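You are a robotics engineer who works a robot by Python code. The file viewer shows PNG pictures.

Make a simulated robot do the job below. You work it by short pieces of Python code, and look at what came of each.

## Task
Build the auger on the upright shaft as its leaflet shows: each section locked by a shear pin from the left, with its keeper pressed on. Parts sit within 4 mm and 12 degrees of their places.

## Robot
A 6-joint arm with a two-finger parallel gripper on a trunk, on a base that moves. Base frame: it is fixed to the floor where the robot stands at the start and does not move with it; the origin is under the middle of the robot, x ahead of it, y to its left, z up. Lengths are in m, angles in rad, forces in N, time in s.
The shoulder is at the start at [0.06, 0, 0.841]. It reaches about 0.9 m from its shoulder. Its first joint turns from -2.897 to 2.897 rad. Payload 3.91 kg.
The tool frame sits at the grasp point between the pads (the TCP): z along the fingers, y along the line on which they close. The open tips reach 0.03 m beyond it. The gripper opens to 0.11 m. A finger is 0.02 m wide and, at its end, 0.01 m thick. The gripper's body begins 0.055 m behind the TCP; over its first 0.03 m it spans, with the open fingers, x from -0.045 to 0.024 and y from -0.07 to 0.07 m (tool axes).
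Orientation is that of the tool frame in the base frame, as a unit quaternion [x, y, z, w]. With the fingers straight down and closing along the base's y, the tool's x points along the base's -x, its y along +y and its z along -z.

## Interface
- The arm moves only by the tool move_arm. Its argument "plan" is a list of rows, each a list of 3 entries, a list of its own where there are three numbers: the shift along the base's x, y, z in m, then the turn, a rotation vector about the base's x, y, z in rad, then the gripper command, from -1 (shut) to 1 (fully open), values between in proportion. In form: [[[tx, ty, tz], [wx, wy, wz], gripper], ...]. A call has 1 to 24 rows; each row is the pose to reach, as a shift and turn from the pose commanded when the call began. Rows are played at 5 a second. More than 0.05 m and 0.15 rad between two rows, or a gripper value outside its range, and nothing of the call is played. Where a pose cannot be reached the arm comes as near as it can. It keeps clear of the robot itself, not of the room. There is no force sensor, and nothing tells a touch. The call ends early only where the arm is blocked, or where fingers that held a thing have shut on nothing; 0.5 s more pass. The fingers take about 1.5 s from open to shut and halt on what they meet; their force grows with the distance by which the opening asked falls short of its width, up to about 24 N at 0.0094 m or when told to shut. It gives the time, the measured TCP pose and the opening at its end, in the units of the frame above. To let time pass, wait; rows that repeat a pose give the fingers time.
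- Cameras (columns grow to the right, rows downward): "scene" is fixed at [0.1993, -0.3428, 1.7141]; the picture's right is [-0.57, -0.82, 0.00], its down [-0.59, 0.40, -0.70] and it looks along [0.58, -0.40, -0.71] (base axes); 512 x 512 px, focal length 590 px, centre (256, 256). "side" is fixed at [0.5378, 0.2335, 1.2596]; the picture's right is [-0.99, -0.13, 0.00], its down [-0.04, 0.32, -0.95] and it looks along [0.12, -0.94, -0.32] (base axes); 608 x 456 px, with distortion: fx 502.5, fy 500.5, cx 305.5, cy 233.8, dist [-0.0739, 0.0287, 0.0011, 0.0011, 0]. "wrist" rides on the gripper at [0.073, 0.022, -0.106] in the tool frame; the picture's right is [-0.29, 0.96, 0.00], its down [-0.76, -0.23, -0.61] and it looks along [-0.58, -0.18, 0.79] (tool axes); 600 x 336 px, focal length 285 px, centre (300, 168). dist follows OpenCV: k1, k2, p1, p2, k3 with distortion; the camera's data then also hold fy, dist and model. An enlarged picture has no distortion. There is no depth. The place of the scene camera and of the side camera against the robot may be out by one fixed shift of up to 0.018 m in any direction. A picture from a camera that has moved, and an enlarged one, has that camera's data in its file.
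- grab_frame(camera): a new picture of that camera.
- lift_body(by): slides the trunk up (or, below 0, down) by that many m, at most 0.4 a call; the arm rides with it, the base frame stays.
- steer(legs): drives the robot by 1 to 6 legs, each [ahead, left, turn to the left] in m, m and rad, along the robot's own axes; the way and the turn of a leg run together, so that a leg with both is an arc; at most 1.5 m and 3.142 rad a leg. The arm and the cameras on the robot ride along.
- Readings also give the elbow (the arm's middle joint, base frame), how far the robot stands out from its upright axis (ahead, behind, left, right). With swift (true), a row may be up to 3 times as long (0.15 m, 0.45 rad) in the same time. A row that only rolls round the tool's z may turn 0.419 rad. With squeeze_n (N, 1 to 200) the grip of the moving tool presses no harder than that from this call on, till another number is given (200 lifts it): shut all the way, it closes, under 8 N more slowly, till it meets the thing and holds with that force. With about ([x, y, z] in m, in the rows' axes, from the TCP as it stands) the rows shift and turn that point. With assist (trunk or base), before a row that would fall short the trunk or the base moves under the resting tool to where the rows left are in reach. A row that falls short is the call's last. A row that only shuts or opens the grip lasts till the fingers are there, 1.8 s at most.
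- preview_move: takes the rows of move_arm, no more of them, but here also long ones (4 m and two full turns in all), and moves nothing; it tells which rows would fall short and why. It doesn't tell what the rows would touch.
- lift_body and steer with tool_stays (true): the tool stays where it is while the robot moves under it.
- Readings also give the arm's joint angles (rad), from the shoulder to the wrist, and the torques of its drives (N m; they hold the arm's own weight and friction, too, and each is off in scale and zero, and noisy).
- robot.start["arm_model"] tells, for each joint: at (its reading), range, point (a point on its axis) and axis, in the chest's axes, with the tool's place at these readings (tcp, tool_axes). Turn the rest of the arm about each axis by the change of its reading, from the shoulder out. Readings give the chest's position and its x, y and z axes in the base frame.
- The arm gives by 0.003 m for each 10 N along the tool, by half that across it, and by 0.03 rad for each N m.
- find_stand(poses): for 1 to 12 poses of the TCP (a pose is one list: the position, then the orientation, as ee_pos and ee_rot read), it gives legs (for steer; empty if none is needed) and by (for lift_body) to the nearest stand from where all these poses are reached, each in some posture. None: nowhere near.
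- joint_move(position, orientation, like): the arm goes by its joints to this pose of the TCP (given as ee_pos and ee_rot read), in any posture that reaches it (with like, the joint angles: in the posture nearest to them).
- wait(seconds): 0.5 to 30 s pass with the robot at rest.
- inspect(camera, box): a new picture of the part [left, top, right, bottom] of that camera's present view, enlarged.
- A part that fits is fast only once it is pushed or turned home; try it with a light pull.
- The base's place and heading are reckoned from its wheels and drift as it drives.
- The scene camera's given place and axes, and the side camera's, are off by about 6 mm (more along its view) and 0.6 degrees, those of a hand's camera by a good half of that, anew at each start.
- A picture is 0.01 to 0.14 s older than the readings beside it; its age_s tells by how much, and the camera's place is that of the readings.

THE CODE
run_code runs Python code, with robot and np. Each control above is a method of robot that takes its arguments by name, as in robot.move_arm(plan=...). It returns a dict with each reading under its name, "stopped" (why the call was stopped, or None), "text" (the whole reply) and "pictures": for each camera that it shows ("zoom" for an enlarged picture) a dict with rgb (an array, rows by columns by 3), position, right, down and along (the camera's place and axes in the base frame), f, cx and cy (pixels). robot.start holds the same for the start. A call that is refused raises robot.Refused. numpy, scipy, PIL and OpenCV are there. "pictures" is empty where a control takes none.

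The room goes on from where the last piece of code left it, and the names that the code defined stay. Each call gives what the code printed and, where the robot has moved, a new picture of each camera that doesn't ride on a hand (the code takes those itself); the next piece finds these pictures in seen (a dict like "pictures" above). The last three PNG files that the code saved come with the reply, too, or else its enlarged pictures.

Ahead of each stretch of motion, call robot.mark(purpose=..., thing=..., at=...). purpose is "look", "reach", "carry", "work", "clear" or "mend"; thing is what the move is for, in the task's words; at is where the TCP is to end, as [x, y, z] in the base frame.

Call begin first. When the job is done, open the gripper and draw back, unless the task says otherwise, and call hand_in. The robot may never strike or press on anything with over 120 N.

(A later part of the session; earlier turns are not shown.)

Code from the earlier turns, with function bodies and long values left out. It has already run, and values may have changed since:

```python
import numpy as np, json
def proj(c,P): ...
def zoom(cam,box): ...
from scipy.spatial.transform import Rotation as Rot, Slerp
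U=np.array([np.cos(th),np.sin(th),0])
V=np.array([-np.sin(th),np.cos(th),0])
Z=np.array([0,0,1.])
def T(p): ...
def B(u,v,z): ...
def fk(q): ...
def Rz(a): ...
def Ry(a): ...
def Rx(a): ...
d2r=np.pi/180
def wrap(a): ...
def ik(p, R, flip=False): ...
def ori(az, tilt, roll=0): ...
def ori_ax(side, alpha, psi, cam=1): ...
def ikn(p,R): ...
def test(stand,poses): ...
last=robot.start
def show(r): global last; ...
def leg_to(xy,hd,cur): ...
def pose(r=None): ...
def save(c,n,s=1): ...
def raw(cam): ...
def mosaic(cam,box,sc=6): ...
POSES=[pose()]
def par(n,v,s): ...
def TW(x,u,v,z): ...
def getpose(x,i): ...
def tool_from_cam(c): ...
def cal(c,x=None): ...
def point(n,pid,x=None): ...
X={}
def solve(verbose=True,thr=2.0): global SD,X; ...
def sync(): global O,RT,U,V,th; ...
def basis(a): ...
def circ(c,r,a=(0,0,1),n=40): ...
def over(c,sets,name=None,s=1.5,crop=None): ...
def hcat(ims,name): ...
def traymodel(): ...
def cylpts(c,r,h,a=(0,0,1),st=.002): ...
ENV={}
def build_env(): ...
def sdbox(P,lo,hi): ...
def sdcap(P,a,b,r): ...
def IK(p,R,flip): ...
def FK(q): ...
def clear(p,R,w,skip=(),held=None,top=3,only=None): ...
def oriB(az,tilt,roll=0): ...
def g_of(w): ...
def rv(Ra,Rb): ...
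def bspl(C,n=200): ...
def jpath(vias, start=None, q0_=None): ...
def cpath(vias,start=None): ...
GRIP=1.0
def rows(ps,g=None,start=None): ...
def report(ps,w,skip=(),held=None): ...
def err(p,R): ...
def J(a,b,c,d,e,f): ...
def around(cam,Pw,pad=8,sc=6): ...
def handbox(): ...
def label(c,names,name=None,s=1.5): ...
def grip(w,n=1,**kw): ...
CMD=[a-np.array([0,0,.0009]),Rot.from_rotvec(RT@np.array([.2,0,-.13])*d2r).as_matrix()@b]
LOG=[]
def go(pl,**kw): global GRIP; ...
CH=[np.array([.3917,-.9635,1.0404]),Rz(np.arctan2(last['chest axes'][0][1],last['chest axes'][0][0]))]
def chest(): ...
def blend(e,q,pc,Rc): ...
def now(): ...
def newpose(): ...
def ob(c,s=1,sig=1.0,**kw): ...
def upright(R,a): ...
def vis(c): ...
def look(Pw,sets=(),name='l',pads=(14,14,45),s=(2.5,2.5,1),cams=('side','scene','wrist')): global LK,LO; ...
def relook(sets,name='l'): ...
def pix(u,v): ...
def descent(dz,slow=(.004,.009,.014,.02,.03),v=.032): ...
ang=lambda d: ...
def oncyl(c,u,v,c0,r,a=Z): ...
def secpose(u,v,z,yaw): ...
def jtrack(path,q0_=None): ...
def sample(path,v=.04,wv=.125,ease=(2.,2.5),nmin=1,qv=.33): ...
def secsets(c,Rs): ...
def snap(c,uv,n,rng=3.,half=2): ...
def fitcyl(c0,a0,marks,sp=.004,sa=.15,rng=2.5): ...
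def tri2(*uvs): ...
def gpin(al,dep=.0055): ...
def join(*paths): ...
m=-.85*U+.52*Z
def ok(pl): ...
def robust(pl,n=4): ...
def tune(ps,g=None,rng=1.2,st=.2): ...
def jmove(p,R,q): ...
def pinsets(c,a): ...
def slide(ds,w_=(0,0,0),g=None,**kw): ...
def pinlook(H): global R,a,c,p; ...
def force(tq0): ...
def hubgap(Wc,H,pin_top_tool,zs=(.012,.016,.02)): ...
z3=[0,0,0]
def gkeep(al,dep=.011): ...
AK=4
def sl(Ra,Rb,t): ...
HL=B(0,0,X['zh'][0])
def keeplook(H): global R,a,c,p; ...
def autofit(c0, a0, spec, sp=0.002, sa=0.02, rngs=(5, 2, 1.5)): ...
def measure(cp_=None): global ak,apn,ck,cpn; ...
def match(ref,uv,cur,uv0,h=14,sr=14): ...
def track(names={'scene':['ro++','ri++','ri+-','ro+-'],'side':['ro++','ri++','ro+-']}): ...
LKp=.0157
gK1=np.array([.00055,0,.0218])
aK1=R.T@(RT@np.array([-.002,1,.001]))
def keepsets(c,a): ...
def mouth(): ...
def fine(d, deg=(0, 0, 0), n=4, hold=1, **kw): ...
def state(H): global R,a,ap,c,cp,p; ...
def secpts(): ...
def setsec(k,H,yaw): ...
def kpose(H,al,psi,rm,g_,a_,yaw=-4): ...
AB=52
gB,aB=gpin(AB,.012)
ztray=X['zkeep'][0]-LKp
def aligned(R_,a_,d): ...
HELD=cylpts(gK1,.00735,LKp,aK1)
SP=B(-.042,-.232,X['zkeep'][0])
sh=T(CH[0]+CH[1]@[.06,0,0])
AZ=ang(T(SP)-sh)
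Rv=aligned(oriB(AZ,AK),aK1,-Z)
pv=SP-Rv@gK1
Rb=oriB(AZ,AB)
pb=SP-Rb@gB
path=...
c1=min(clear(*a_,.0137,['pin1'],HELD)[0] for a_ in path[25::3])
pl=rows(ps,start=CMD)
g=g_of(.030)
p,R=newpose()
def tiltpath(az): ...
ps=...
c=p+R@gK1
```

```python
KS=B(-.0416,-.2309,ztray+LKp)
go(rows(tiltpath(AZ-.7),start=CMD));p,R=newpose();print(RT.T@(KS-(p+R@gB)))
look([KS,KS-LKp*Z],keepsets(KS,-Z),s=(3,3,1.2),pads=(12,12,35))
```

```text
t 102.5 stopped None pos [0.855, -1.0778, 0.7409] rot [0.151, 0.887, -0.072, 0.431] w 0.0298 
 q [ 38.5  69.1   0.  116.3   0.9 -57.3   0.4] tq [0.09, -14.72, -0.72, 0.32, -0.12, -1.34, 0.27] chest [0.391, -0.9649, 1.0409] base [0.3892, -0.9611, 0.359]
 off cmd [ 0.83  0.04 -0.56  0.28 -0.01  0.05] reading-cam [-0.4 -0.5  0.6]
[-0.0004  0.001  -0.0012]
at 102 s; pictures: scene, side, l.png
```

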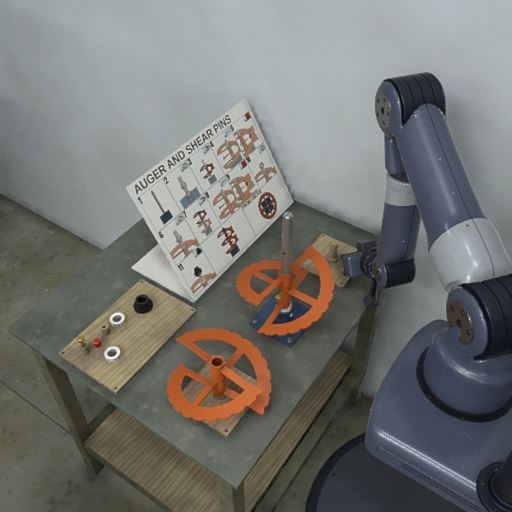

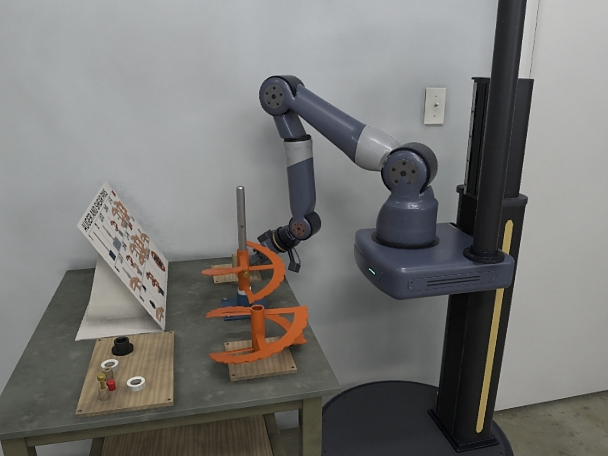

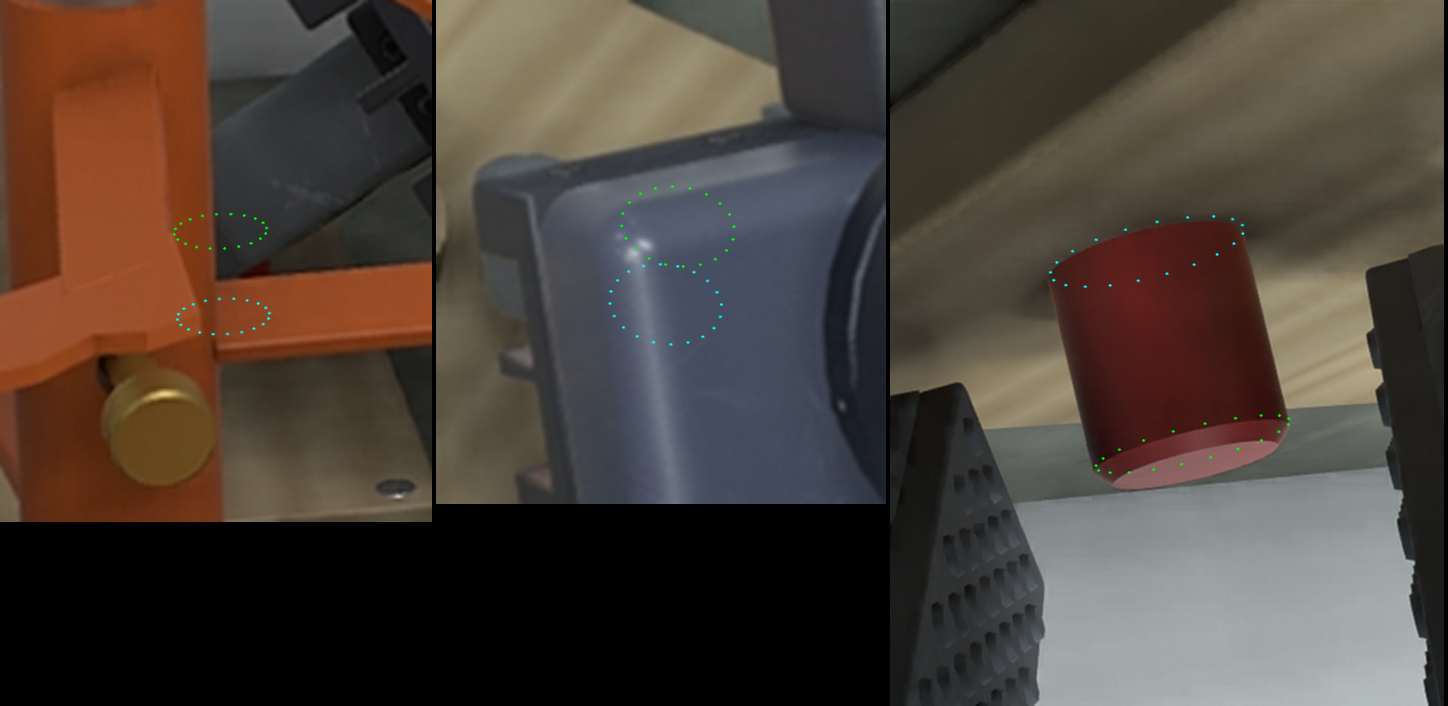

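```python
d=(RT@np.array([-.0003,.0008,-.001])).tolist()
go([[d,z3,GRIP],[d,z3,GRIP],[d,z3,-1]],squeeze_n=16);p,R=newpose()
gKold,aKold=gK1,aK1
gK1=R.T@(KS+.0003*Z-p);print(gK1,gB);gK1[1]=0;aK1=-R.T@Z;HELD=cylpts(gK1,.00735,LKp,aK1)
Rl=RT@ori_ax(1,AB,31);prel=HL+.041*V-.001*U-.001*Z-Rl@(gK1+LKp*aK1)
p,R=CMD[0].copy(),CMD[1].copy();up=(p+.02*Z,R)
path=join(cpath([up],CMD),jpath([(p+.07*Z,R,1),J(37,25,116,0,5,2),J(0,8,123,-10,35,25),(prel+.09*m+.07*Z+.02*V,sl(Rl,oriB(-20,15),.15),0),(prel+.05*m+.012*V,Rl,0),(prel,Rl,0)],up))
ps=sample(path,wv=.145,v=.045,ease=(2,3.5));report(ps,.014,held=HELD);pl=rows(ps,start=CMD);print(len(ps),robust(pl))
```

```text
t 103.9 stopped None pos [0.8544, -1.0768, 0.7406] rot [0.151, 0.887, -0.072, 0.431] w 0.014 
 q [ 38.1  69.2   0.  116.4   1.3 -57.6   0.4] tq [-0.16, -14.38, -0.6, 0.27, -0.06, -0.78, 0.23] chest [0.3909, -0.9649, 1.0409] base [0.3892, -0.9611, 0.359]
 off cmd [ 1.31  0.9   0.16  0.13 -0.07  0.03] reading-cam [-0.8 -1.   0.5]
[ 0.0011 -0.0009  0.0229] [0.0005 0.     0.0226]
[-0.056 -0.22   0.758] [ 38  66   0 118   1 -56   0] [(16.4, 'pegF', 'tip'), (31.8, 'table', 'cam')]
[-0.05  -0.222  0.797] [ 38  57   0 120   1 -48   0] [(19.6, 'pegF', 'tip'), (49.4, 'sec1', 'body')]
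[-0.038 -0.216  0.839] [ 37  46   0 120   1 -32   1] [(46.0, 'pegF', 'held'), (51.5, 'sec1', 'body')]
[-0.03  -0.196  0.877] [ 34  36   0 119   0 -15   3] [(69.6, 'sec1', 'body'), (80.1, 'pegF', 'held')]
[-0.027 -0.163  0.906] [ 30  28   0 119  -2  -1   6] [(60.7, 'sec1', 'tip'), (89.0, 'shaft', 'body')]
[-0.029 -0.124  0.926] [ 25  23   0 119  -3   9   9] [(50.7, 'sec1', 'tip'), (59.2, 'shaft', 'body')]
[-0.036 -0.082  0.937] [ 19  19   0 120  -6  17  13] [(27.3, 'shaft', 'body'), (59.2, 'sec1', 'held')]
[-0.05  -0.04   0.941] [ 13  16   0 121  -9  24  17] [(18.5, 'shaft', 'body'), (65.0, 'sec1', 'tip')]
[-0.069 -0.006  0.938] [  5  15   0 122 -14  30  22] [(27.1, 'shaft', 'body'), (65.4, 'sec1', 'tip')]
[-0.087  0.016  0.933] [ -1  15   0 123 -20  34  27] [(46.3, 'shaft', 'body'), (76.7, 'sec1', 'tip')]
[-0.102  0.028  0.927] [ -7  16   0 124 -25  38  31] [(58.1, 'shaft', 'body'), (87.5, 'sec1', 'held')]
[-0.112  0.034  0.923] [-12  17   0 124 -31  42  34] [(68.5, 'shaft', 'body'), (86.6, 'sec1', 'held')]
[-0.119  0.037  0.919] [-17  19   0 125 -38  45  38] [(78.0, 'shaft', 'body'), (86.5, 'sec1', 'held')]
[-0.121  0.039  0.917] [-21  21   0 126 -44  48  41] [(84.8, 'sec1', 'tip'), (86.0, 'shaft', 'body')]
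[-0.12   0.04   0.916] [-25  24   0 126 -50  50  45] [(83.0, 'sec1', 'tip'), (88.4, 'shaft', 'body')]
[-0.115  0.043  0.915] [-29  27   0 126 -56  53  48] [(81.6, 'sec1', 'tip'), (85.6, 'shaft', 'tip')]
[-0.107  0.048  0.913] [-32  30   0 127 -63  55  52] [(76.9, 'shaft', 'tip'), (80.7, 'sec1', 'tip')]
[-0.098  0.055  0.909] [-35  34   0 127 -70  58  55] [(68.2, 'shaft', 'tip'), (79.4, 'sec1', 'tip')]
[-0.086  0.063  0.902] [-38  39   0 126 -77  60  59] [(62.0, 'shaft', 'tip'), (71.8, 'sec1', 'tip')]
[-0.073  0.073  0.887] [-39  45   0 126 -85  62  64] [(52.8, 'sec1', 'tip'), (59.3, 'shaft', 'tip')]
[-0.054  0.081  0.858] [-39  53   0 123 -94  65  68] [(21.7, 'sec1', 'tip'), (47.9, 'pin1', 'held')]
[-0.036  0.079  0.831] [ -36   60    0  121 -101   66   70] [(13.1, 'sec1', 'tip'), (19.4, 'pin1', 'held')]
[-0.022  0.074  0.817] [ -34   62    0  118 -104   66   70] [(9.8, 'pin1', 'held'), (13.1, 'sec1', 'finger')]
[-0.016  0.072  0.813] [ -32   63    0  117 -105   66   70] [(7.5, 'pin1', 'held'), (13.1, 'sec1', 'finger')]
24 5
at 104 s; pictures: scene, side
```

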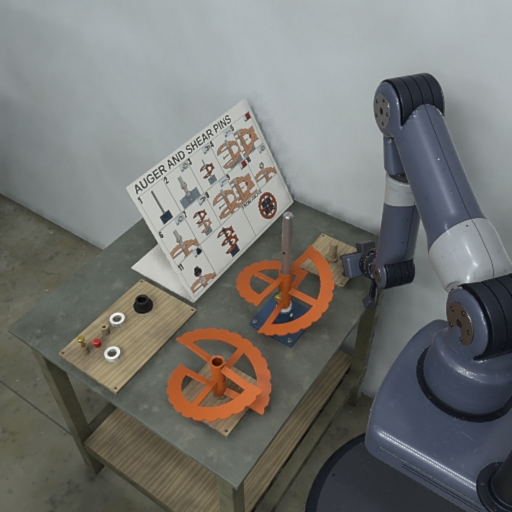

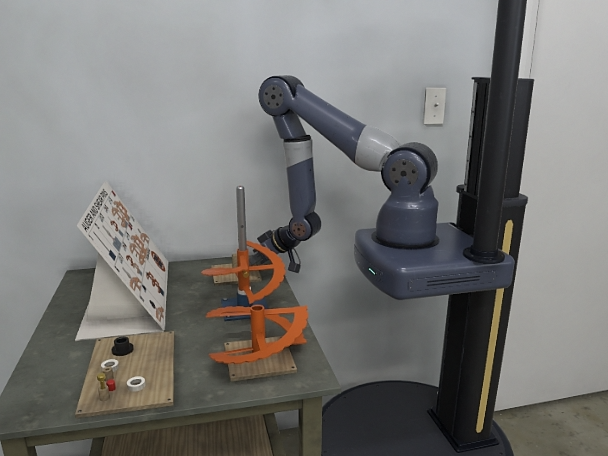

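```python
path=join(cpath([up],CMD),jpath([(p+.07*Z,R,1),J(37,25,118,0,3,2),J(0,7,128,-14,33,28),(prel+.09*m+.07*Z+.02*V,sl(Rl,oriB(-20,15),.15),0),(prel+.05*m+.012*V,Rl,0),(prel,Rl,0)],up))
ps=sample(path,wv=.147,v=.046,ease=(2,3.2));c1=min(clear(*a_,.014,['pin1'],HELD)[0] for a_ in path[200::3]);pl=rows(ps,start=CMD);print(c1,len(ps));assert c1[0]>10 and robust(pl,2)==3
robot.mark(purpose='mend',thing='first shear pin',at=(prel-.0215*V).tolist())
r=go(pl);assert r['stopped'] is None and np.abs(LOG[-1][:3]).max()<3
tq0=np.array(last['joint torques'])
slide([(0,-3,0),(.3,-8,.2),(.6,-13,.3),(.8,-17,.4),(.8,-20,.4),(.8,-21.8,.4),(.8,-21.8,.4)]);p,R=newpose();print(force(tq0),T(mouth()))
c=p+R@gK1;look([c,HL-.03*V],keepsets(c,R@aK1)+pinsets(HL+.02*V-.0006*Z,-V),s=(4,2.2,1.2),pads=(12,10,25),cams=('side','wrist'))
```

```text
(10.2, 'sec1', 'tip') 23
t 108.9 stopped None pos [0.7892, -0.7892, 0.8136] rot [-0.586, 0.599, -0.499, 0.22] w 0.014 
 q [ -32.4   62.8    0.   117.2 -105.1   66.1   69.6] tq [-0.11, -13.97, -0.68, 0.46, -0.02, 1.3, 0.27] chest [0.3904, -0.9631, 1.0406] base [0.3892, -0.9611, 0.359]
 off cmd [ 0.49  0.22  0.88 -0.17  0.08  0.01] reading-cam [-0.6  0.2 -0.4]
t 110.7 stopped None pos [0.7982, -0.8088, 0.8146] rot [-0.585, 0.6, -0.5, 0.219] w 0.014 
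 q [ -28.4   63.1    0.   119.  -109.9   66.8   71.7] tq [-0.36, -13.64, -0.75, 0.66, -0.01, 1.38, 0.27] chest [0.3904, -0.9631, 1.0406] base [0.3892, -0.9611, 0.359]
 off cmd [ 0.34  0.53  0.77 -0.17  0.1   0.01] reading-cam [0.3 0.2 0.3]
[-0.9  0.5 -0.2] [0.0001 0.0197 0.8054]
at 111 s; pictures: scene, side, l.png
```

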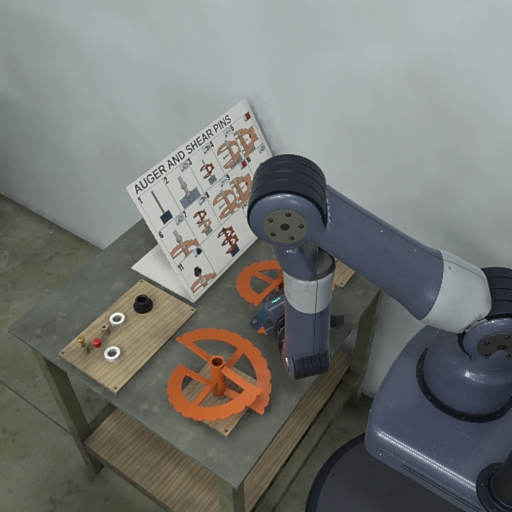

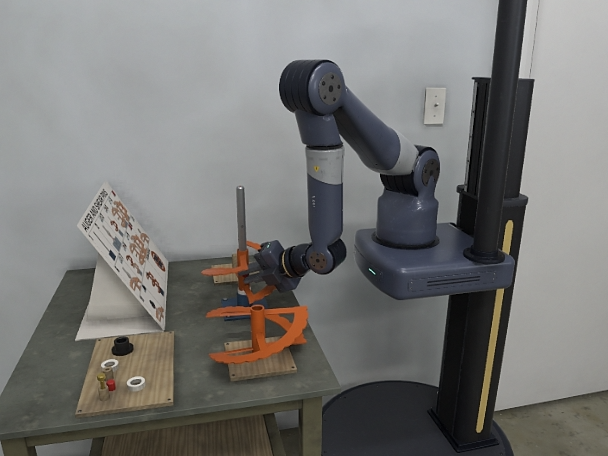

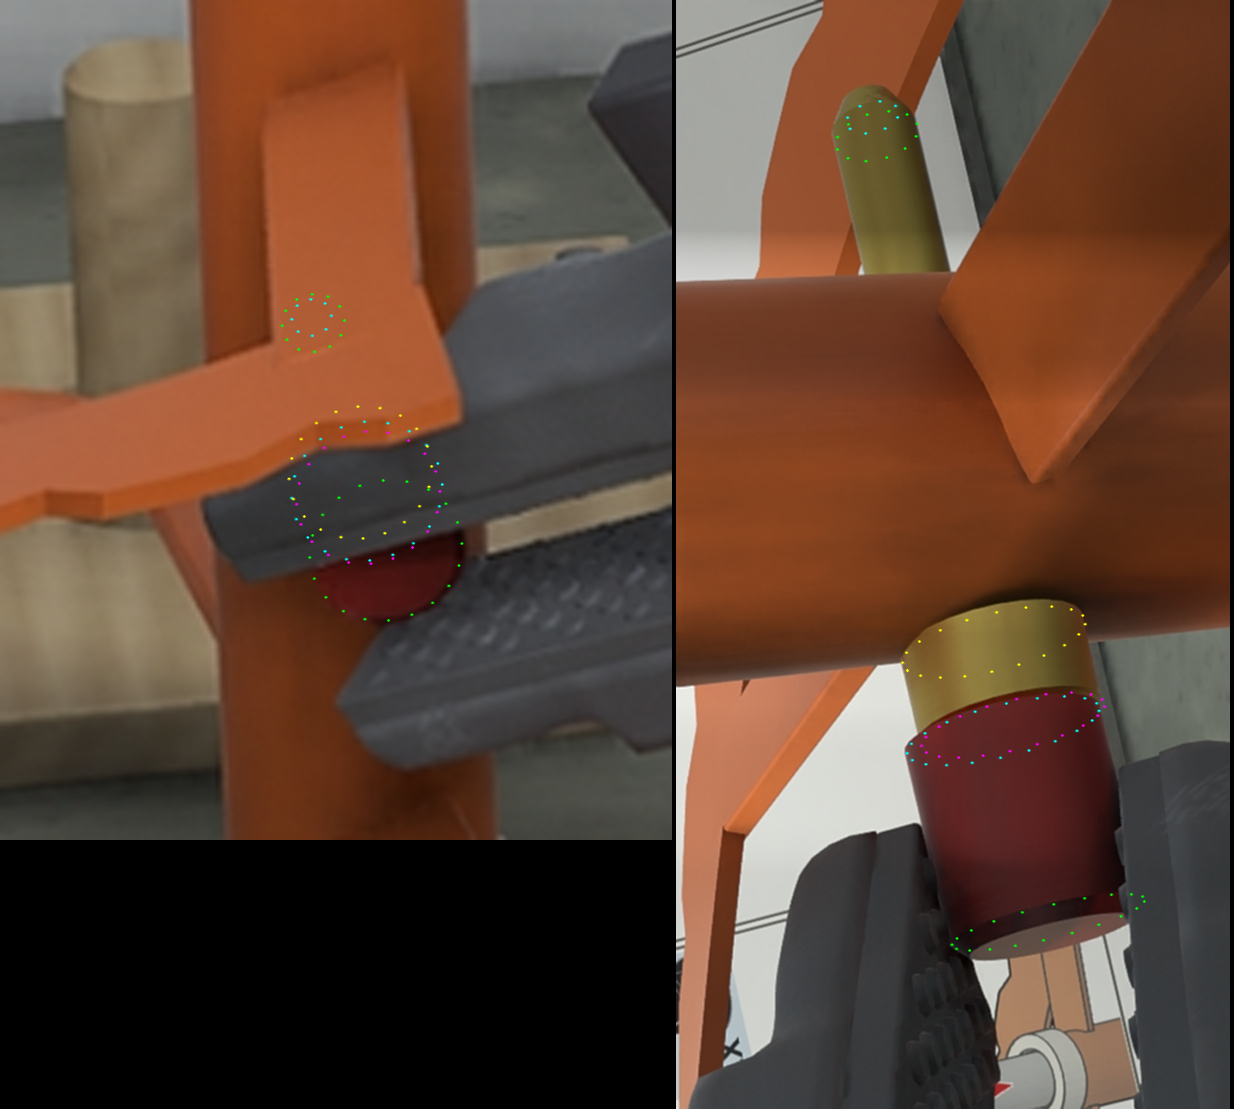

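```python
ENV['pin1']=np.vstack([cylpts(HL+.02*V,.007,.007,-V),cylpts(HL+.02*V,.0032,.0485,-V)])
def kpose(H,psi,rm,yaw=-3.5):
    Y=RT@Rz(yaw*d2r);R_=aligned(Y@ori_ax(-1,AB,psi),aK1,Y[:,1]);return H-rm*Y[:,1]-R_@(gK1+LKp*aK1),R_
pk,Rk=kpose(HL,125,.034);pk=pk+.009*U;print(clear(pk,Rk,.014,held=HELD),np.round(IK(pk,Rk,0)/d2r))
p,R=CMD[0].copy(),CMD[1].copy();print(np.linalg.norm(rv(R,Rk))/d2r)
path=cpath([(p+.012*V,R),(p+.02*V+.05*m,sl(R,Rk,.02)),(B(-.11,.04,.92),sl(R,Rk,.25)),(B(-.07,-.10,.95),sl(R,Rk,.58)),(pk+.065*U+.11*Z-.04*V,sl(R,Rk,.88)),(pk+.045*U+.02*Z,Rk),(pk,Rk)],CMD)
ps=sample(path,wv=.147,v=.04,ease=(2.5,3.5));report(ps,.014,held=HELD);pl=rows(ps,start=CMD);print(len(ps),len(ps)<25 and ok(pl))
```

```text
[(4.1, 'sec1', 'finger'), (5.1, 'pin1', 'held'), (24.3, 'shaft', 'held')] [27. 68.  0. 66. 23. 91. 70.]
176.45676895462057
[-0.021  0.059  0.818] [ -31   63    0  120 -108   67   72] [(8.8, 'pin1', 'held'), (11.7, 'sec1', 'finger')]
[-0.043  0.064  0.835] [ -34   60    0  126 -111   69   75] [(12.7, 'sec1', 'tip'), (24.4, 'pin1', 'held')]
[-0.065  0.061  0.857] [ -34   58    0  134 -120   73   79] [(28.8, 'sec1', 'tip'), (41.5, 'shaft', 'held')]
[-0.078  0.054  0.874] [ -30   58    0  141 -131   80   80] [(44.7, 'sec1', 'held'), (47.6, 'shaft', 'held')]
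[-0.087  0.046  0.889] [ -22   59    0  146 -146   89   78] [(50.5, 'shaft', 'held'), (52.2, 'sec1', 'held')]
[-0.092  0.036  0.9  ] [  -8   59    0  150 -164   97   70] [(50.8, 'shaft', 'held'), (58.3, 'sec1', 'held')]
[-0.094  0.028  0.907] [  5  58   0 151 179  98  60] [(50.2, 'shaft', 'held'), (62.0, 'sec1', 'held')]
[-0.095  0.019  0.913] [ 18  54   0 151 163  93  52] [(48.9, 'shaft', 'held'), (65.3, 'sec1', 'held')]
[-0.094  0.007  0.92 ] [ 32  48   0 149 144  83  47] [(47.0, 'shaft', 'held'), (68.9, 'sec1', 'held')]
[-0.092 -0.008  0.926] [ 43  42   0 145 125  72  51] [(44.7, 'shaft', 'held'), (71.7, 'sec1', 'tip')]
[-0.087 -0.025  0.932] [ 49  38   0 139 108  67  58] [(43.4, 'shaft', 'held'), (73.8, 'sec1', 'tip')]
[-0.081 -0.041  0.936] [ 52  37   0 132  94  66  66] [(43.4, 'shaft', 'held'), (76.4, 'sec1', 'tip')]
[-0.072 -0.056  0.939] [ 52  37   0 124  83  67  72] [(44.6, 'shaft', 'held'), (77.8, 'sec1', 'tip')]
[-0.06  -0.07   0.941] [ 52  38   0 117  74  70  77] [(46.6, 'shaft', 'held'), (73.7, 'sec1', 'tip')]
[-0.046 -0.081  0.942] [ 50  40   0 109  66  73  80] [(48.6, 'shaft', 'held'), (69.5, 'sec1', 'tip')]
[-0.03  -0.09   0.941] [ 48  43   0 101  60  77  83] [(50.0, 'shaft', 'tip'), (63.3, 'wall', 'wrist')]
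[-0.012 -0.096  0.939] [45 46  0 93 55 81 84] [(49.1, 'wall', 'wrist'), (51.9, 'shaft', 'tip')]
[ 0.006 -0.099  0.936] [42 49  0 86 50 85 85] [(41.1, 'wall', 'wrist'), (54.8, 'shaft', 'tip')]
[ 0.024 -0.099  0.929] [39 53  0 78 45 89 86] [(39.2, 'wall', 'wrist'), (57.1, 'sec1', 'tip')]
[ 0.041 -0.097  0.919] [36 57  0 71 41 93 85] [(43.6, 'wall', 'wrist'), (58.1, 'sec1', 'tip')]
[ 0.054 -0.092  0.905] [33 61  0 64 37 96 84] [(52.2, 'sec1', 'tip'), (54.5, 'wall', 'wrist')]
[ 0.06  -0.084  0.884] [30 65  0 60 32 98 81] [(38.8, 'sec1', 'tip'), (59.0, 'shaft', 'tip')]
[ 0.054 -0.074  0.855] [27 68  0 59 27 98 76] [(23.4, 'sec1', 'tip'), (46.0, 'shaft', 'tip')]
[ 0.036 -0.067  0.833] [26 68  0 62 24 95 73] [(14.1, 'sec1', 'finger'), (22.0, 'pin1', 'held')]
[ 0.021 -0.065  0.822] [26 68  0 65 23 92 71] [(6.1, 'pin1', 'held'), (7.4, 'sec1', 'finger')]
[ 0.015 -0.065  0.819] [27 68  0 66 23 91 70] [(4.1, 'sec1', 'finger'), (5.1, 'pin1', 'held')]
26 False
at 111 s; pictures: none, as the robot has not moved
```

```python
def rows(ps,g=None,start=None):
    p0,R0=start or now();g=GRIP if g is None else g;gs=np.interp(np.linspace(0,1,len(ps)+1)[1:],np.linspace(0,1,len(g)),g) if np.ndim(g) else [g]*len(ps);out=[];pr=np.zeros(3)
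    for (p,R),gg in zip(ps,gs):
        w_=rv(R0,R);n=np.linalg.norm(w_)
        if n>1: w_=min((w_,w_*(1-2*np.pi/n)),key=lambda x:np.linalg.norm(x-pr))
        pr=w_;out.append([(p-p0).tolist(),w_.tolist(),float(gg)])
    return out
path=jpath([(p+.012*V,R,0),(p+.02*V+.055*m,R,0),J(-25,18,133,-65,48,62),J(25,12,118,-15,45,62),(pk+.06*U+.11*Z-.04*V,sl(Rk,oriB(-90,0),.25),0),(pk+.045*U+.02*Z,Rk,0),(pk,Rk,0)],tuple(CMD))
ps=sample(path,wv=.17,v=.042,ease=(2.5,3.5));report(ps,.014,held=HELD);pl=rows(ps,start=CMD);print(len(ps),len(ps)<25 and ok(pl))
```

```text
[-0.022  0.059  0.818] [ -31   62    0  119 -107   66   71] [(8.7, 'pin1', 'held'), (11.2, 'sec1', 'finger')]
[-0.042  0.06   0.84 ] [ -34   57    0  123 -101   65   72] [(8.7, 'sec1', 'tip'), (25.2, 'pin1', 'held')]
[-0.064  0.048  0.87 ] [-34  49   0 126 -93  62  70] [(33.7, 'sec1', 'tip'), (35.2, 'shaft', 'tip')]
[-0.08   0.034  0.89 ] [-32  42   0 128 -86  59  69] [(42.8, 'shaft', 'tip'), (49.5, 'sec1', 'tip')]
[-0.092  0.022  0.903] [-29  36   0 129 -79  56  67] [(57.0, 'shaft', 'tip'), (64.5, 'sec1', 'tip')]
[-0.103  0.01   0.913] [-26  31   0 130 -73  54  66] [(70.9, 'sec1', 'tip'), (72.7, 'shaft', 'tip')]
[-0.112  0.     0.92 ] [-22  26   0 130 -67  52  65] [(75.9, 'sec1', 'tip'), (76.3, 'shaft', 'body')]
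[-0.119 -0.01   0.925] [-18  23   0 129 -62  50  64] [(76.5, 'shaft', 'body'), (79.6, 'sec1', 'tip')]
[-0.124 -0.02   0.929] [-14  21   0 128 -56  49  63] [(78.7, 'shaft', 'body'), (82.2, 'sec1', 'tip')]
[-0.127 -0.029  0.932] [ -9  19   0 127 -51  48  63] [(73.1, 'shaft', 'body'), (84.6, 'sec1', 'tip')]
[-0.128 -0.039  0.935] [ -5  17   0 126 -45  48  63] [(67.8, 'shaft', 'body'), (86.7, 'sec1', 'tip')]
[-0.127 -0.049  0.938] [  0  17   0 124 -40  48  62] [(64.2, 'shaft', 'body'), (88.7, 'sec1', 'tip')]
[-0.124 -0.059  0.941] [  4  17   0 122 -35  49  63] [(55.5, 'shaft', 'body'), (90.4, 'sec1', 'tip')]
[-0.118 -0.07   0.945] [  9  17   0 119 -29  50  63] [(50.0, 'shaft', 'body'), (91.8, 'sec1', 'tip')]
[-0.109 -0.082  0.948] [ 13  19   0 115 -24  52  63] [(52.2, 'shaft', 'body'), (91.6, 'sec1', 'tip')]
[-0.096 -0.093  0.951] [ 17  21   0 110 -18  54  64] [(46.4, 'shaft', 'body'), (90.0, 'sec1', 'tip')]
[-0.077 -0.104  0.953] [ 20  24   0 104 -12  59  65] [(41.5, 'shaft', 'cam'), (86.5, 'sec1', 'tip')]
[-0.052 -0.112  0.953] [22 29  0 96 -6 65 66] [(35.2, 'shaft', 'cam'), (80.0, 'sec1', 'tip')]
[-0.022 -0.115  0.949] [24 35  0 87  0 72 68] [(51.3, 'shaft', 'cam'), (69.3, 'sec1', 'tip')]
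[ 0.01  -0.113  0.939] [25 43  0 77  6 80 70] [(59.5, 'sec1', 'held'), (80.4, 'shaft', 'held')]
[ 0.039 -0.105  0.922] [25 51  0 68 12 88 72] [(51.2, 'sec1', 'tip'), (73.9, 'shaft', 'held')]
[ 0.058 -0.091  0.893] [25 60  0 60 18 95 73] [(38.0, 'sec1', 'tip'), (65.0, 'shaft', 'tip')]
[ 0.055 -0.076  0.856] [25 66  0 58 22 97 74] [(24.8, 'sec1', 'tip'), (48.9, 'shaft', 'tip')]
[ 0.037 -0.068  0.832] [26 68  0 61 23 95 72] [(15.6, 'sec1', 'finger'), (22.9, 'pin1', 'held')]
[ 0.022 -0.066  0.822] [26 68  0 65 23 92 71] [(6.6, 'pin1', 'held'), (7.9, 'sec1', 'finger')]
[ 0.015 -0.065  0.819] [27 68  0 66 23 91 70] [(4.1, 'sec1', 'finger'), (5.1, 'pin1', 'held')]
26 False
at 111 s; pictures: none, as the robot has not moved
```

```python
path=jpath([(p+.012*V-.004*U,R,0),(p+.02*V+.06*m-.008*Z,R,0),J(-25,18,131,-65,48,62),J(25,12,116,-15,45,62),(pk+.06*U+.11*Z-.04*V,sl(Rk,oriB(-90,0),.25),0),(pk+.045*U+.02*Z,Rk,0),(pk,Rk,0)],tuple(CMD))
ps=sample(path,wv=.21,v=.038,ease=(2.5,4));pl=rows(ps,start=CMD);print(len(ps),[min(clear(*a_,.014,held=HELD)[0] for a_ in pp) for pp in(path[8:100:2],path[100:190:2])])
t_=robot.preview_move(plan=pl)['text'];assert t_.startswith('every'),t_
robot.mark(purpose='carry',thing='first keeper',at=kpose(HL,120,.016)[0].tolist())
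go(pl,swift=True);p,R=newpose();print(T(mouth()))
c=p+R@gK1;look([c,HL+.025*V],keepsets(c,R@aK1)+pinsets(HL+.0197*V-.0006*Z,-V),s=(3,2.6,1.1),pads=(12,10,25))
C2=around('scene',handbox());label(C2,vis(C2),'c2',2.5);C1=around('side',handbox());label(C1,vis(C1),'c1',2.5);
```

```text
24 [(5.7, 'pin1', 'held'), (20.8, 'sec1', 'finger')]
t 115.7 stopped None pos [0.8657, -0.9082, 0.8197] rot [0.617, 0.666, -0.044, -0.417] w 0.014 
 q [26.7 67.5  0.  66.3 23.1 91.2 70.3] tq [-0.41, -19.2, -0.68, -5.79, 0.2, 0.98, 0.24] chest [0.3921, -0.9646, 1.0398] base [0.3892, -0.9611, 0.359]
 off cmd [ 0.4   0.04  0.26 -0.05 -0.26 -0.06] reading-cam [-1.3 -0.9 -0. ]
[ 0.0074 -0.0339  0.8054]
scene {'ri++': (300, 287), 'ro++': (204, 298), 'fb+-': (626, 384), 'ri+-': (545, 262), 'ro+-': (650, 251), 'fb--': (682, 390)}
side {'ri++': (350, 512), 'ro++': (250, 585), 'fb+-': (670, 437), 'ri+-': (595, 335), 'ro+-': (696, 262), 'fb--': (693, 451)}
at 116 s; pictures: scene, side, l.png, c2.png, c1.png
```

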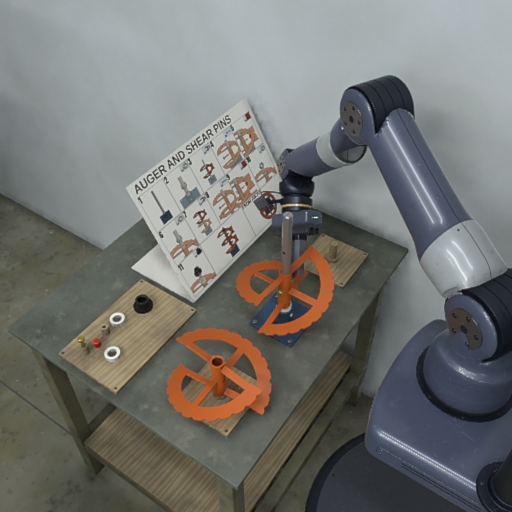

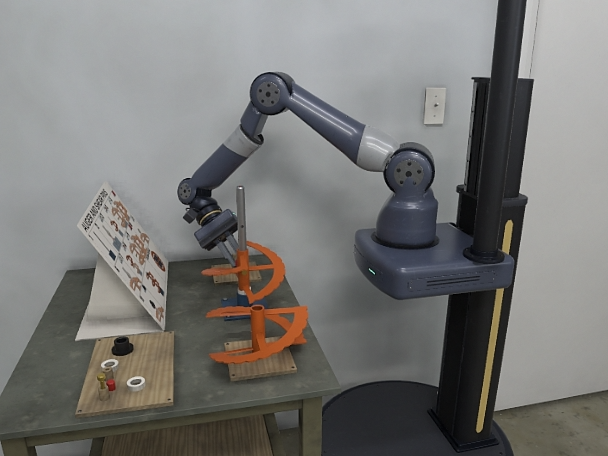

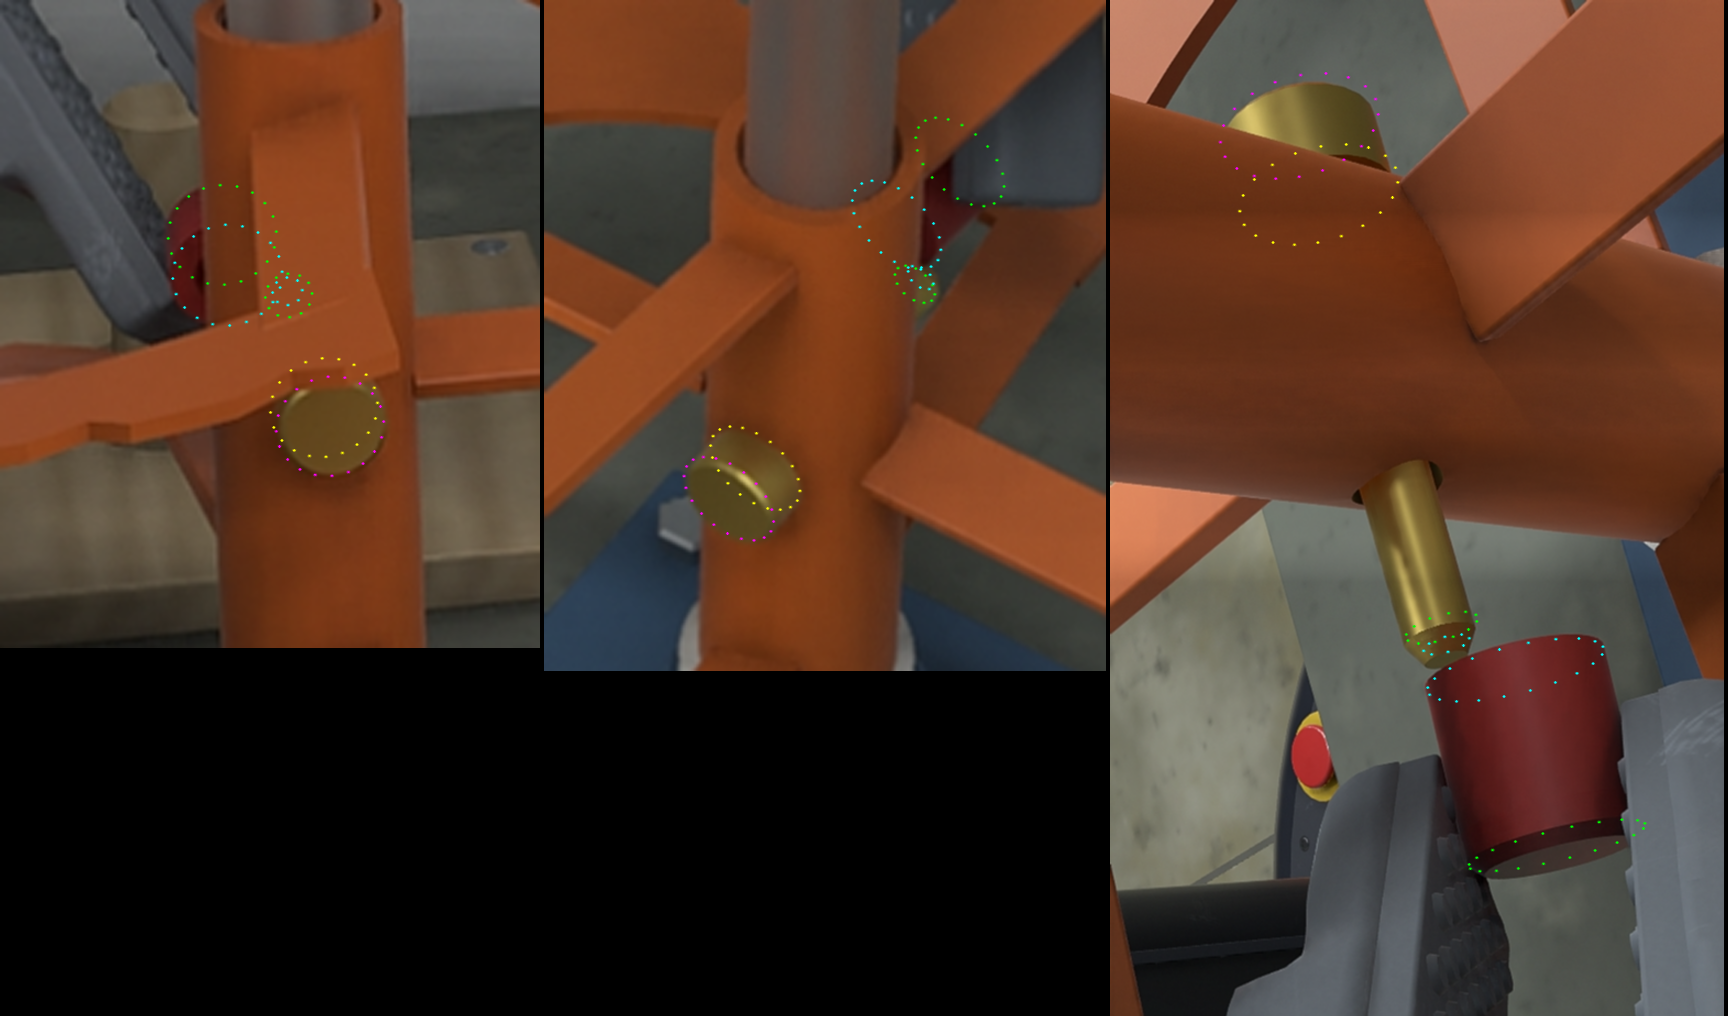

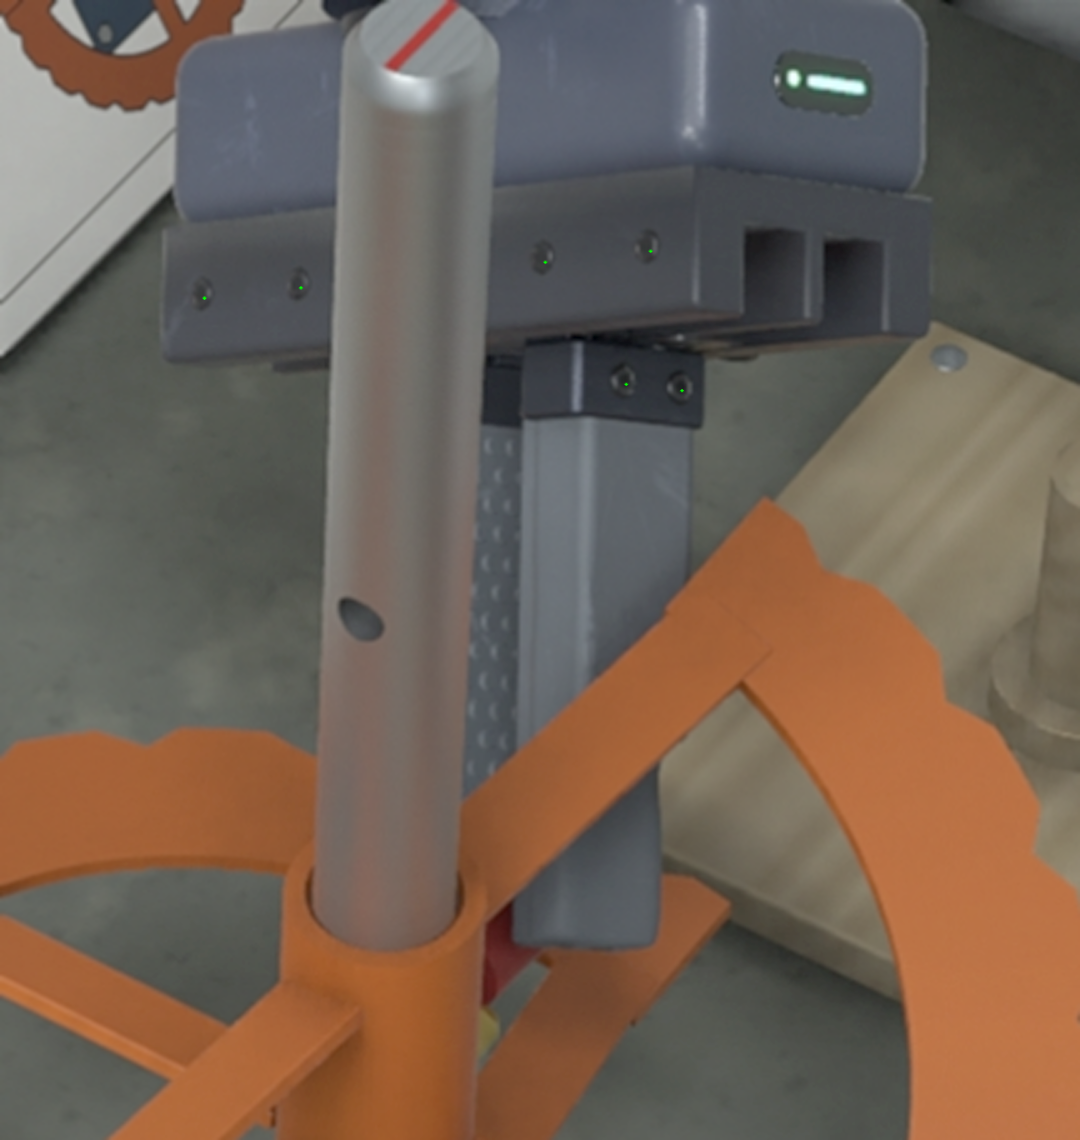

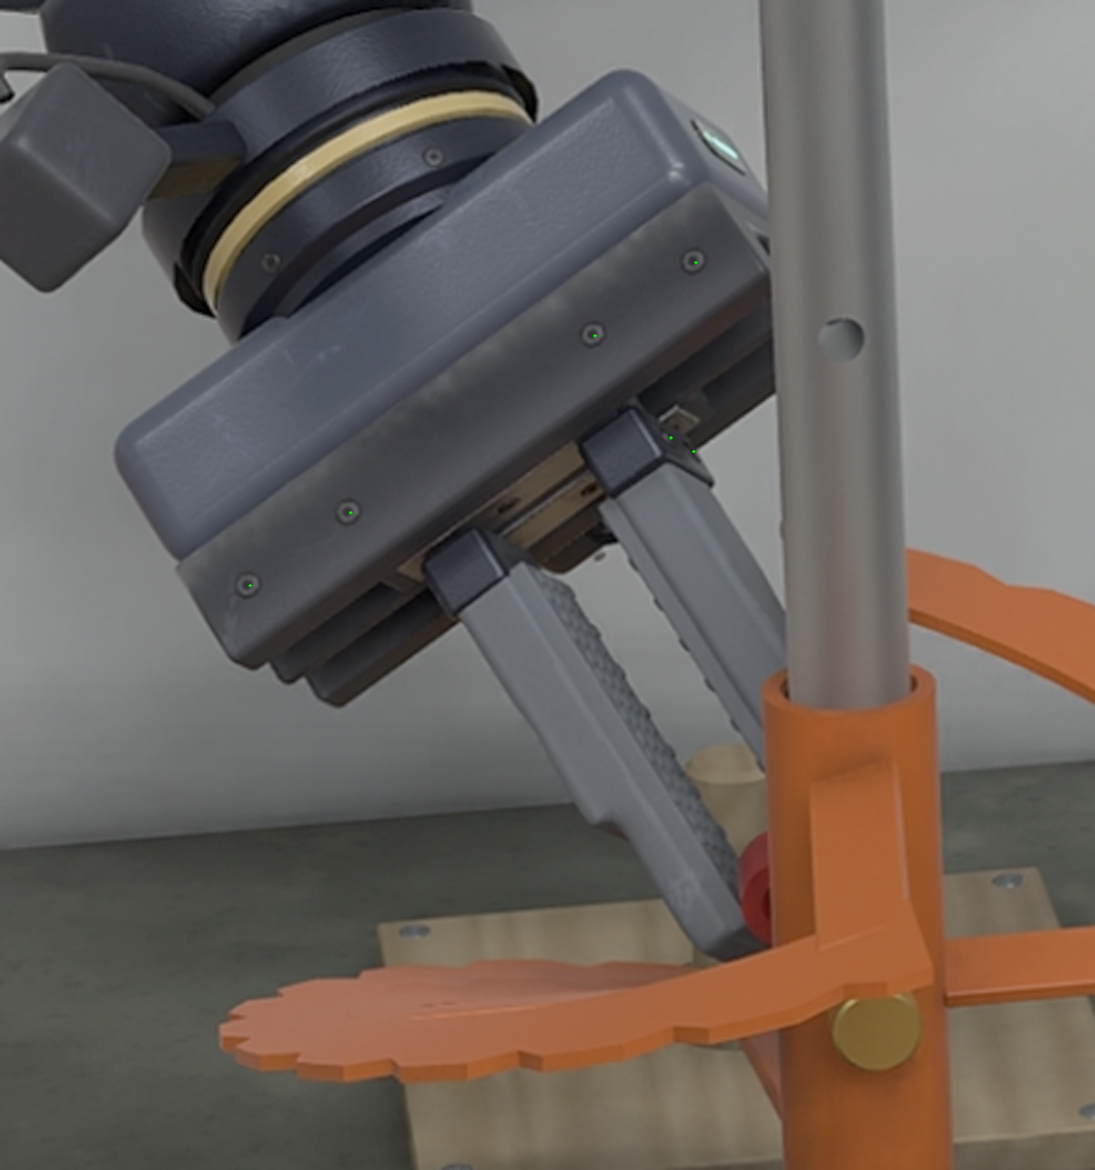

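```python
ob(C2,2.5,**{'ri++':(298,283),'ro++':(202,294),'ri+-':(542,257),'ro+-':(647,246),'fb+-':(623,380),'fb--':(679,386)});ob(C1,2.5,**{'ri++':(348,511),'ro++':(247,584),'ri+-':(593,333),'ro+-':(693,260),'holeU':(841,339)})
k,u,v=pix(1397,484);ob(k,1,2.5,hubLr=(u,v))
pid=len(POSES)-1;solve(['O','th','zh','wrist_t','wrist_r',f'pose{pid}']);sync();HL=B(0,0,X['zh'][0]);HU=B(0,0,X['zh'][1]);p,R=getpose(X,pid)
ck,ak=fitcyl(p+R@gK1,R@aK1,[((.00735,None),[(1433,730),(1610,670),(950,240),(167,255)]),((.00735,LKp),[(1470,655),(1520,641),(1575,635),(172,290),(190,318)]),((.00735,.001),[(1520,840),(1570,826),(1610,820),(172,215),(192,193)])],sp=.001,sa=.02,rng=2);print(R.T@(ck-p),gK1,R.T@ak,aK1)
gK1=R.T@(ck-p);aK1=R.T@ak
REF={'scene':C2,'side':C1};track.__defaults__=({'scene':['ro++','ri+-','ro+-','fb+-','fb--'],'side':['ro++','ri++','ri+-']},)
def secyaw(H):
    P0_=H+.0992*V-.042*Z;cur=around('side',[P0_+.02*U,P0_-.02*U],8);ref=YREF;best=None
    for y in np.arange(-12,12.1,3):
        P=H+Rz(y*d2r)@(P0_-H);uv,sc=match(ref,YUV,cur,proj(cal(cur),P)[0],10,12)
        if best is None or sc>best[0]: best=(sc,uv)
    P=oncyl(cur,*best[1],H,.0992);return round(ang(T(P))-90,2),round(float(best[0]),2)
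YREF=around('side',[HL+.0992*V-.042*Z],12);YUV=proj(cal(YREF),HL+.0992*V-.042*Z-.0002*U)[0]
tq0=np.array(last['joint torques'])
robot.mark(purpose='work',thing='first keeper',at=kpose(HL,118,.016)[0].tolist())
fine((-9.3,0,-.2),(0,-4,0),n=6);print('yaw',secyaw(HL));state(HL)
```

```text
rms 0.5590487919100173
  out scene 0 tip+- [-2.3959  1.2889]
wrist_r [-0.0012  0.0002 -0.0043] +- [0.0009 0.001  0.001 ]
wrist_t [ 0.0018 -0.0015 -0.0046] +- [0.0002 0.0001 0.0003]
O [ 0.8294 -0.8513] +- [0.0002 0.0002]
th [0.3558] +- [0.0009]
zh [0.8051 0.9152] +- [0.0002 0.0003]
pose42 [0.0003 0.0002 0.0005 0.     0.0002 0.    ] +- [0.0002 0.0002 0.0002 0.001  0.0009 0.001 ]
res [ 1.1  0.9 -0.3 -0.1 -0.3 -0.5 -0.2 -0.3  0.8  1.  -0.2  0.4 -0.3 -0.6] sd [0.21 0.07 0.2  0.72 0.72]
centre [ 0.0069 -0.0491  0.8059] axis [0.0777 0.9969 0.0147]
[ 0.0014 -0.0001  0.0232] [0.0011 0.     0.0229] [0.8008 0.0019 0.5989] [ 0.7877 -0.0025  0.6161]
t 117.2 stopped None pos [0.8568, -0.9103, 0.8187] rot [0.613, 0.679, -0.016, -0.404] w 0.014 
 q [27.6 65.2  0.  70.8 23.6 87.  66.4] tq [0.05, -18.42, -0.67, -4.94, 0.19, 0.86, 0.27] chest [0.3921, -0.9645, 1.0398] base [0.3892, -0.9611, 0.359]
 off cmd [ 0.58  0.29 -0.44 -0.05  0.15  0.07] reading-cam [-0.2 -0.  -0.6]
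tracked 8 shift [-0.0782 -0.2971  0.409 ] rms 0.36
mouth [ -1.6464 -33.5645 805.215 ]
yaw (np.float64(-4.09), 0.98)
res [ 0.   0.5 -0.1  0.2  1.   0.5 -0.3 -0.3  0.8 -0.5] sd [0.28 0.33 0.39 1.6  1.53]
centre [-0.      0.0211  0.8053] axis [-0.0047 -1.     -0.0001]

head [ -0.0166  21.0765 805.2862] mouth [ -1.6464 -33.5645 805.215 ] engaged mm -6.14 force [-1.7 -0.2 -1.2]
at 117 s; pictures: scene, side, l.png
```

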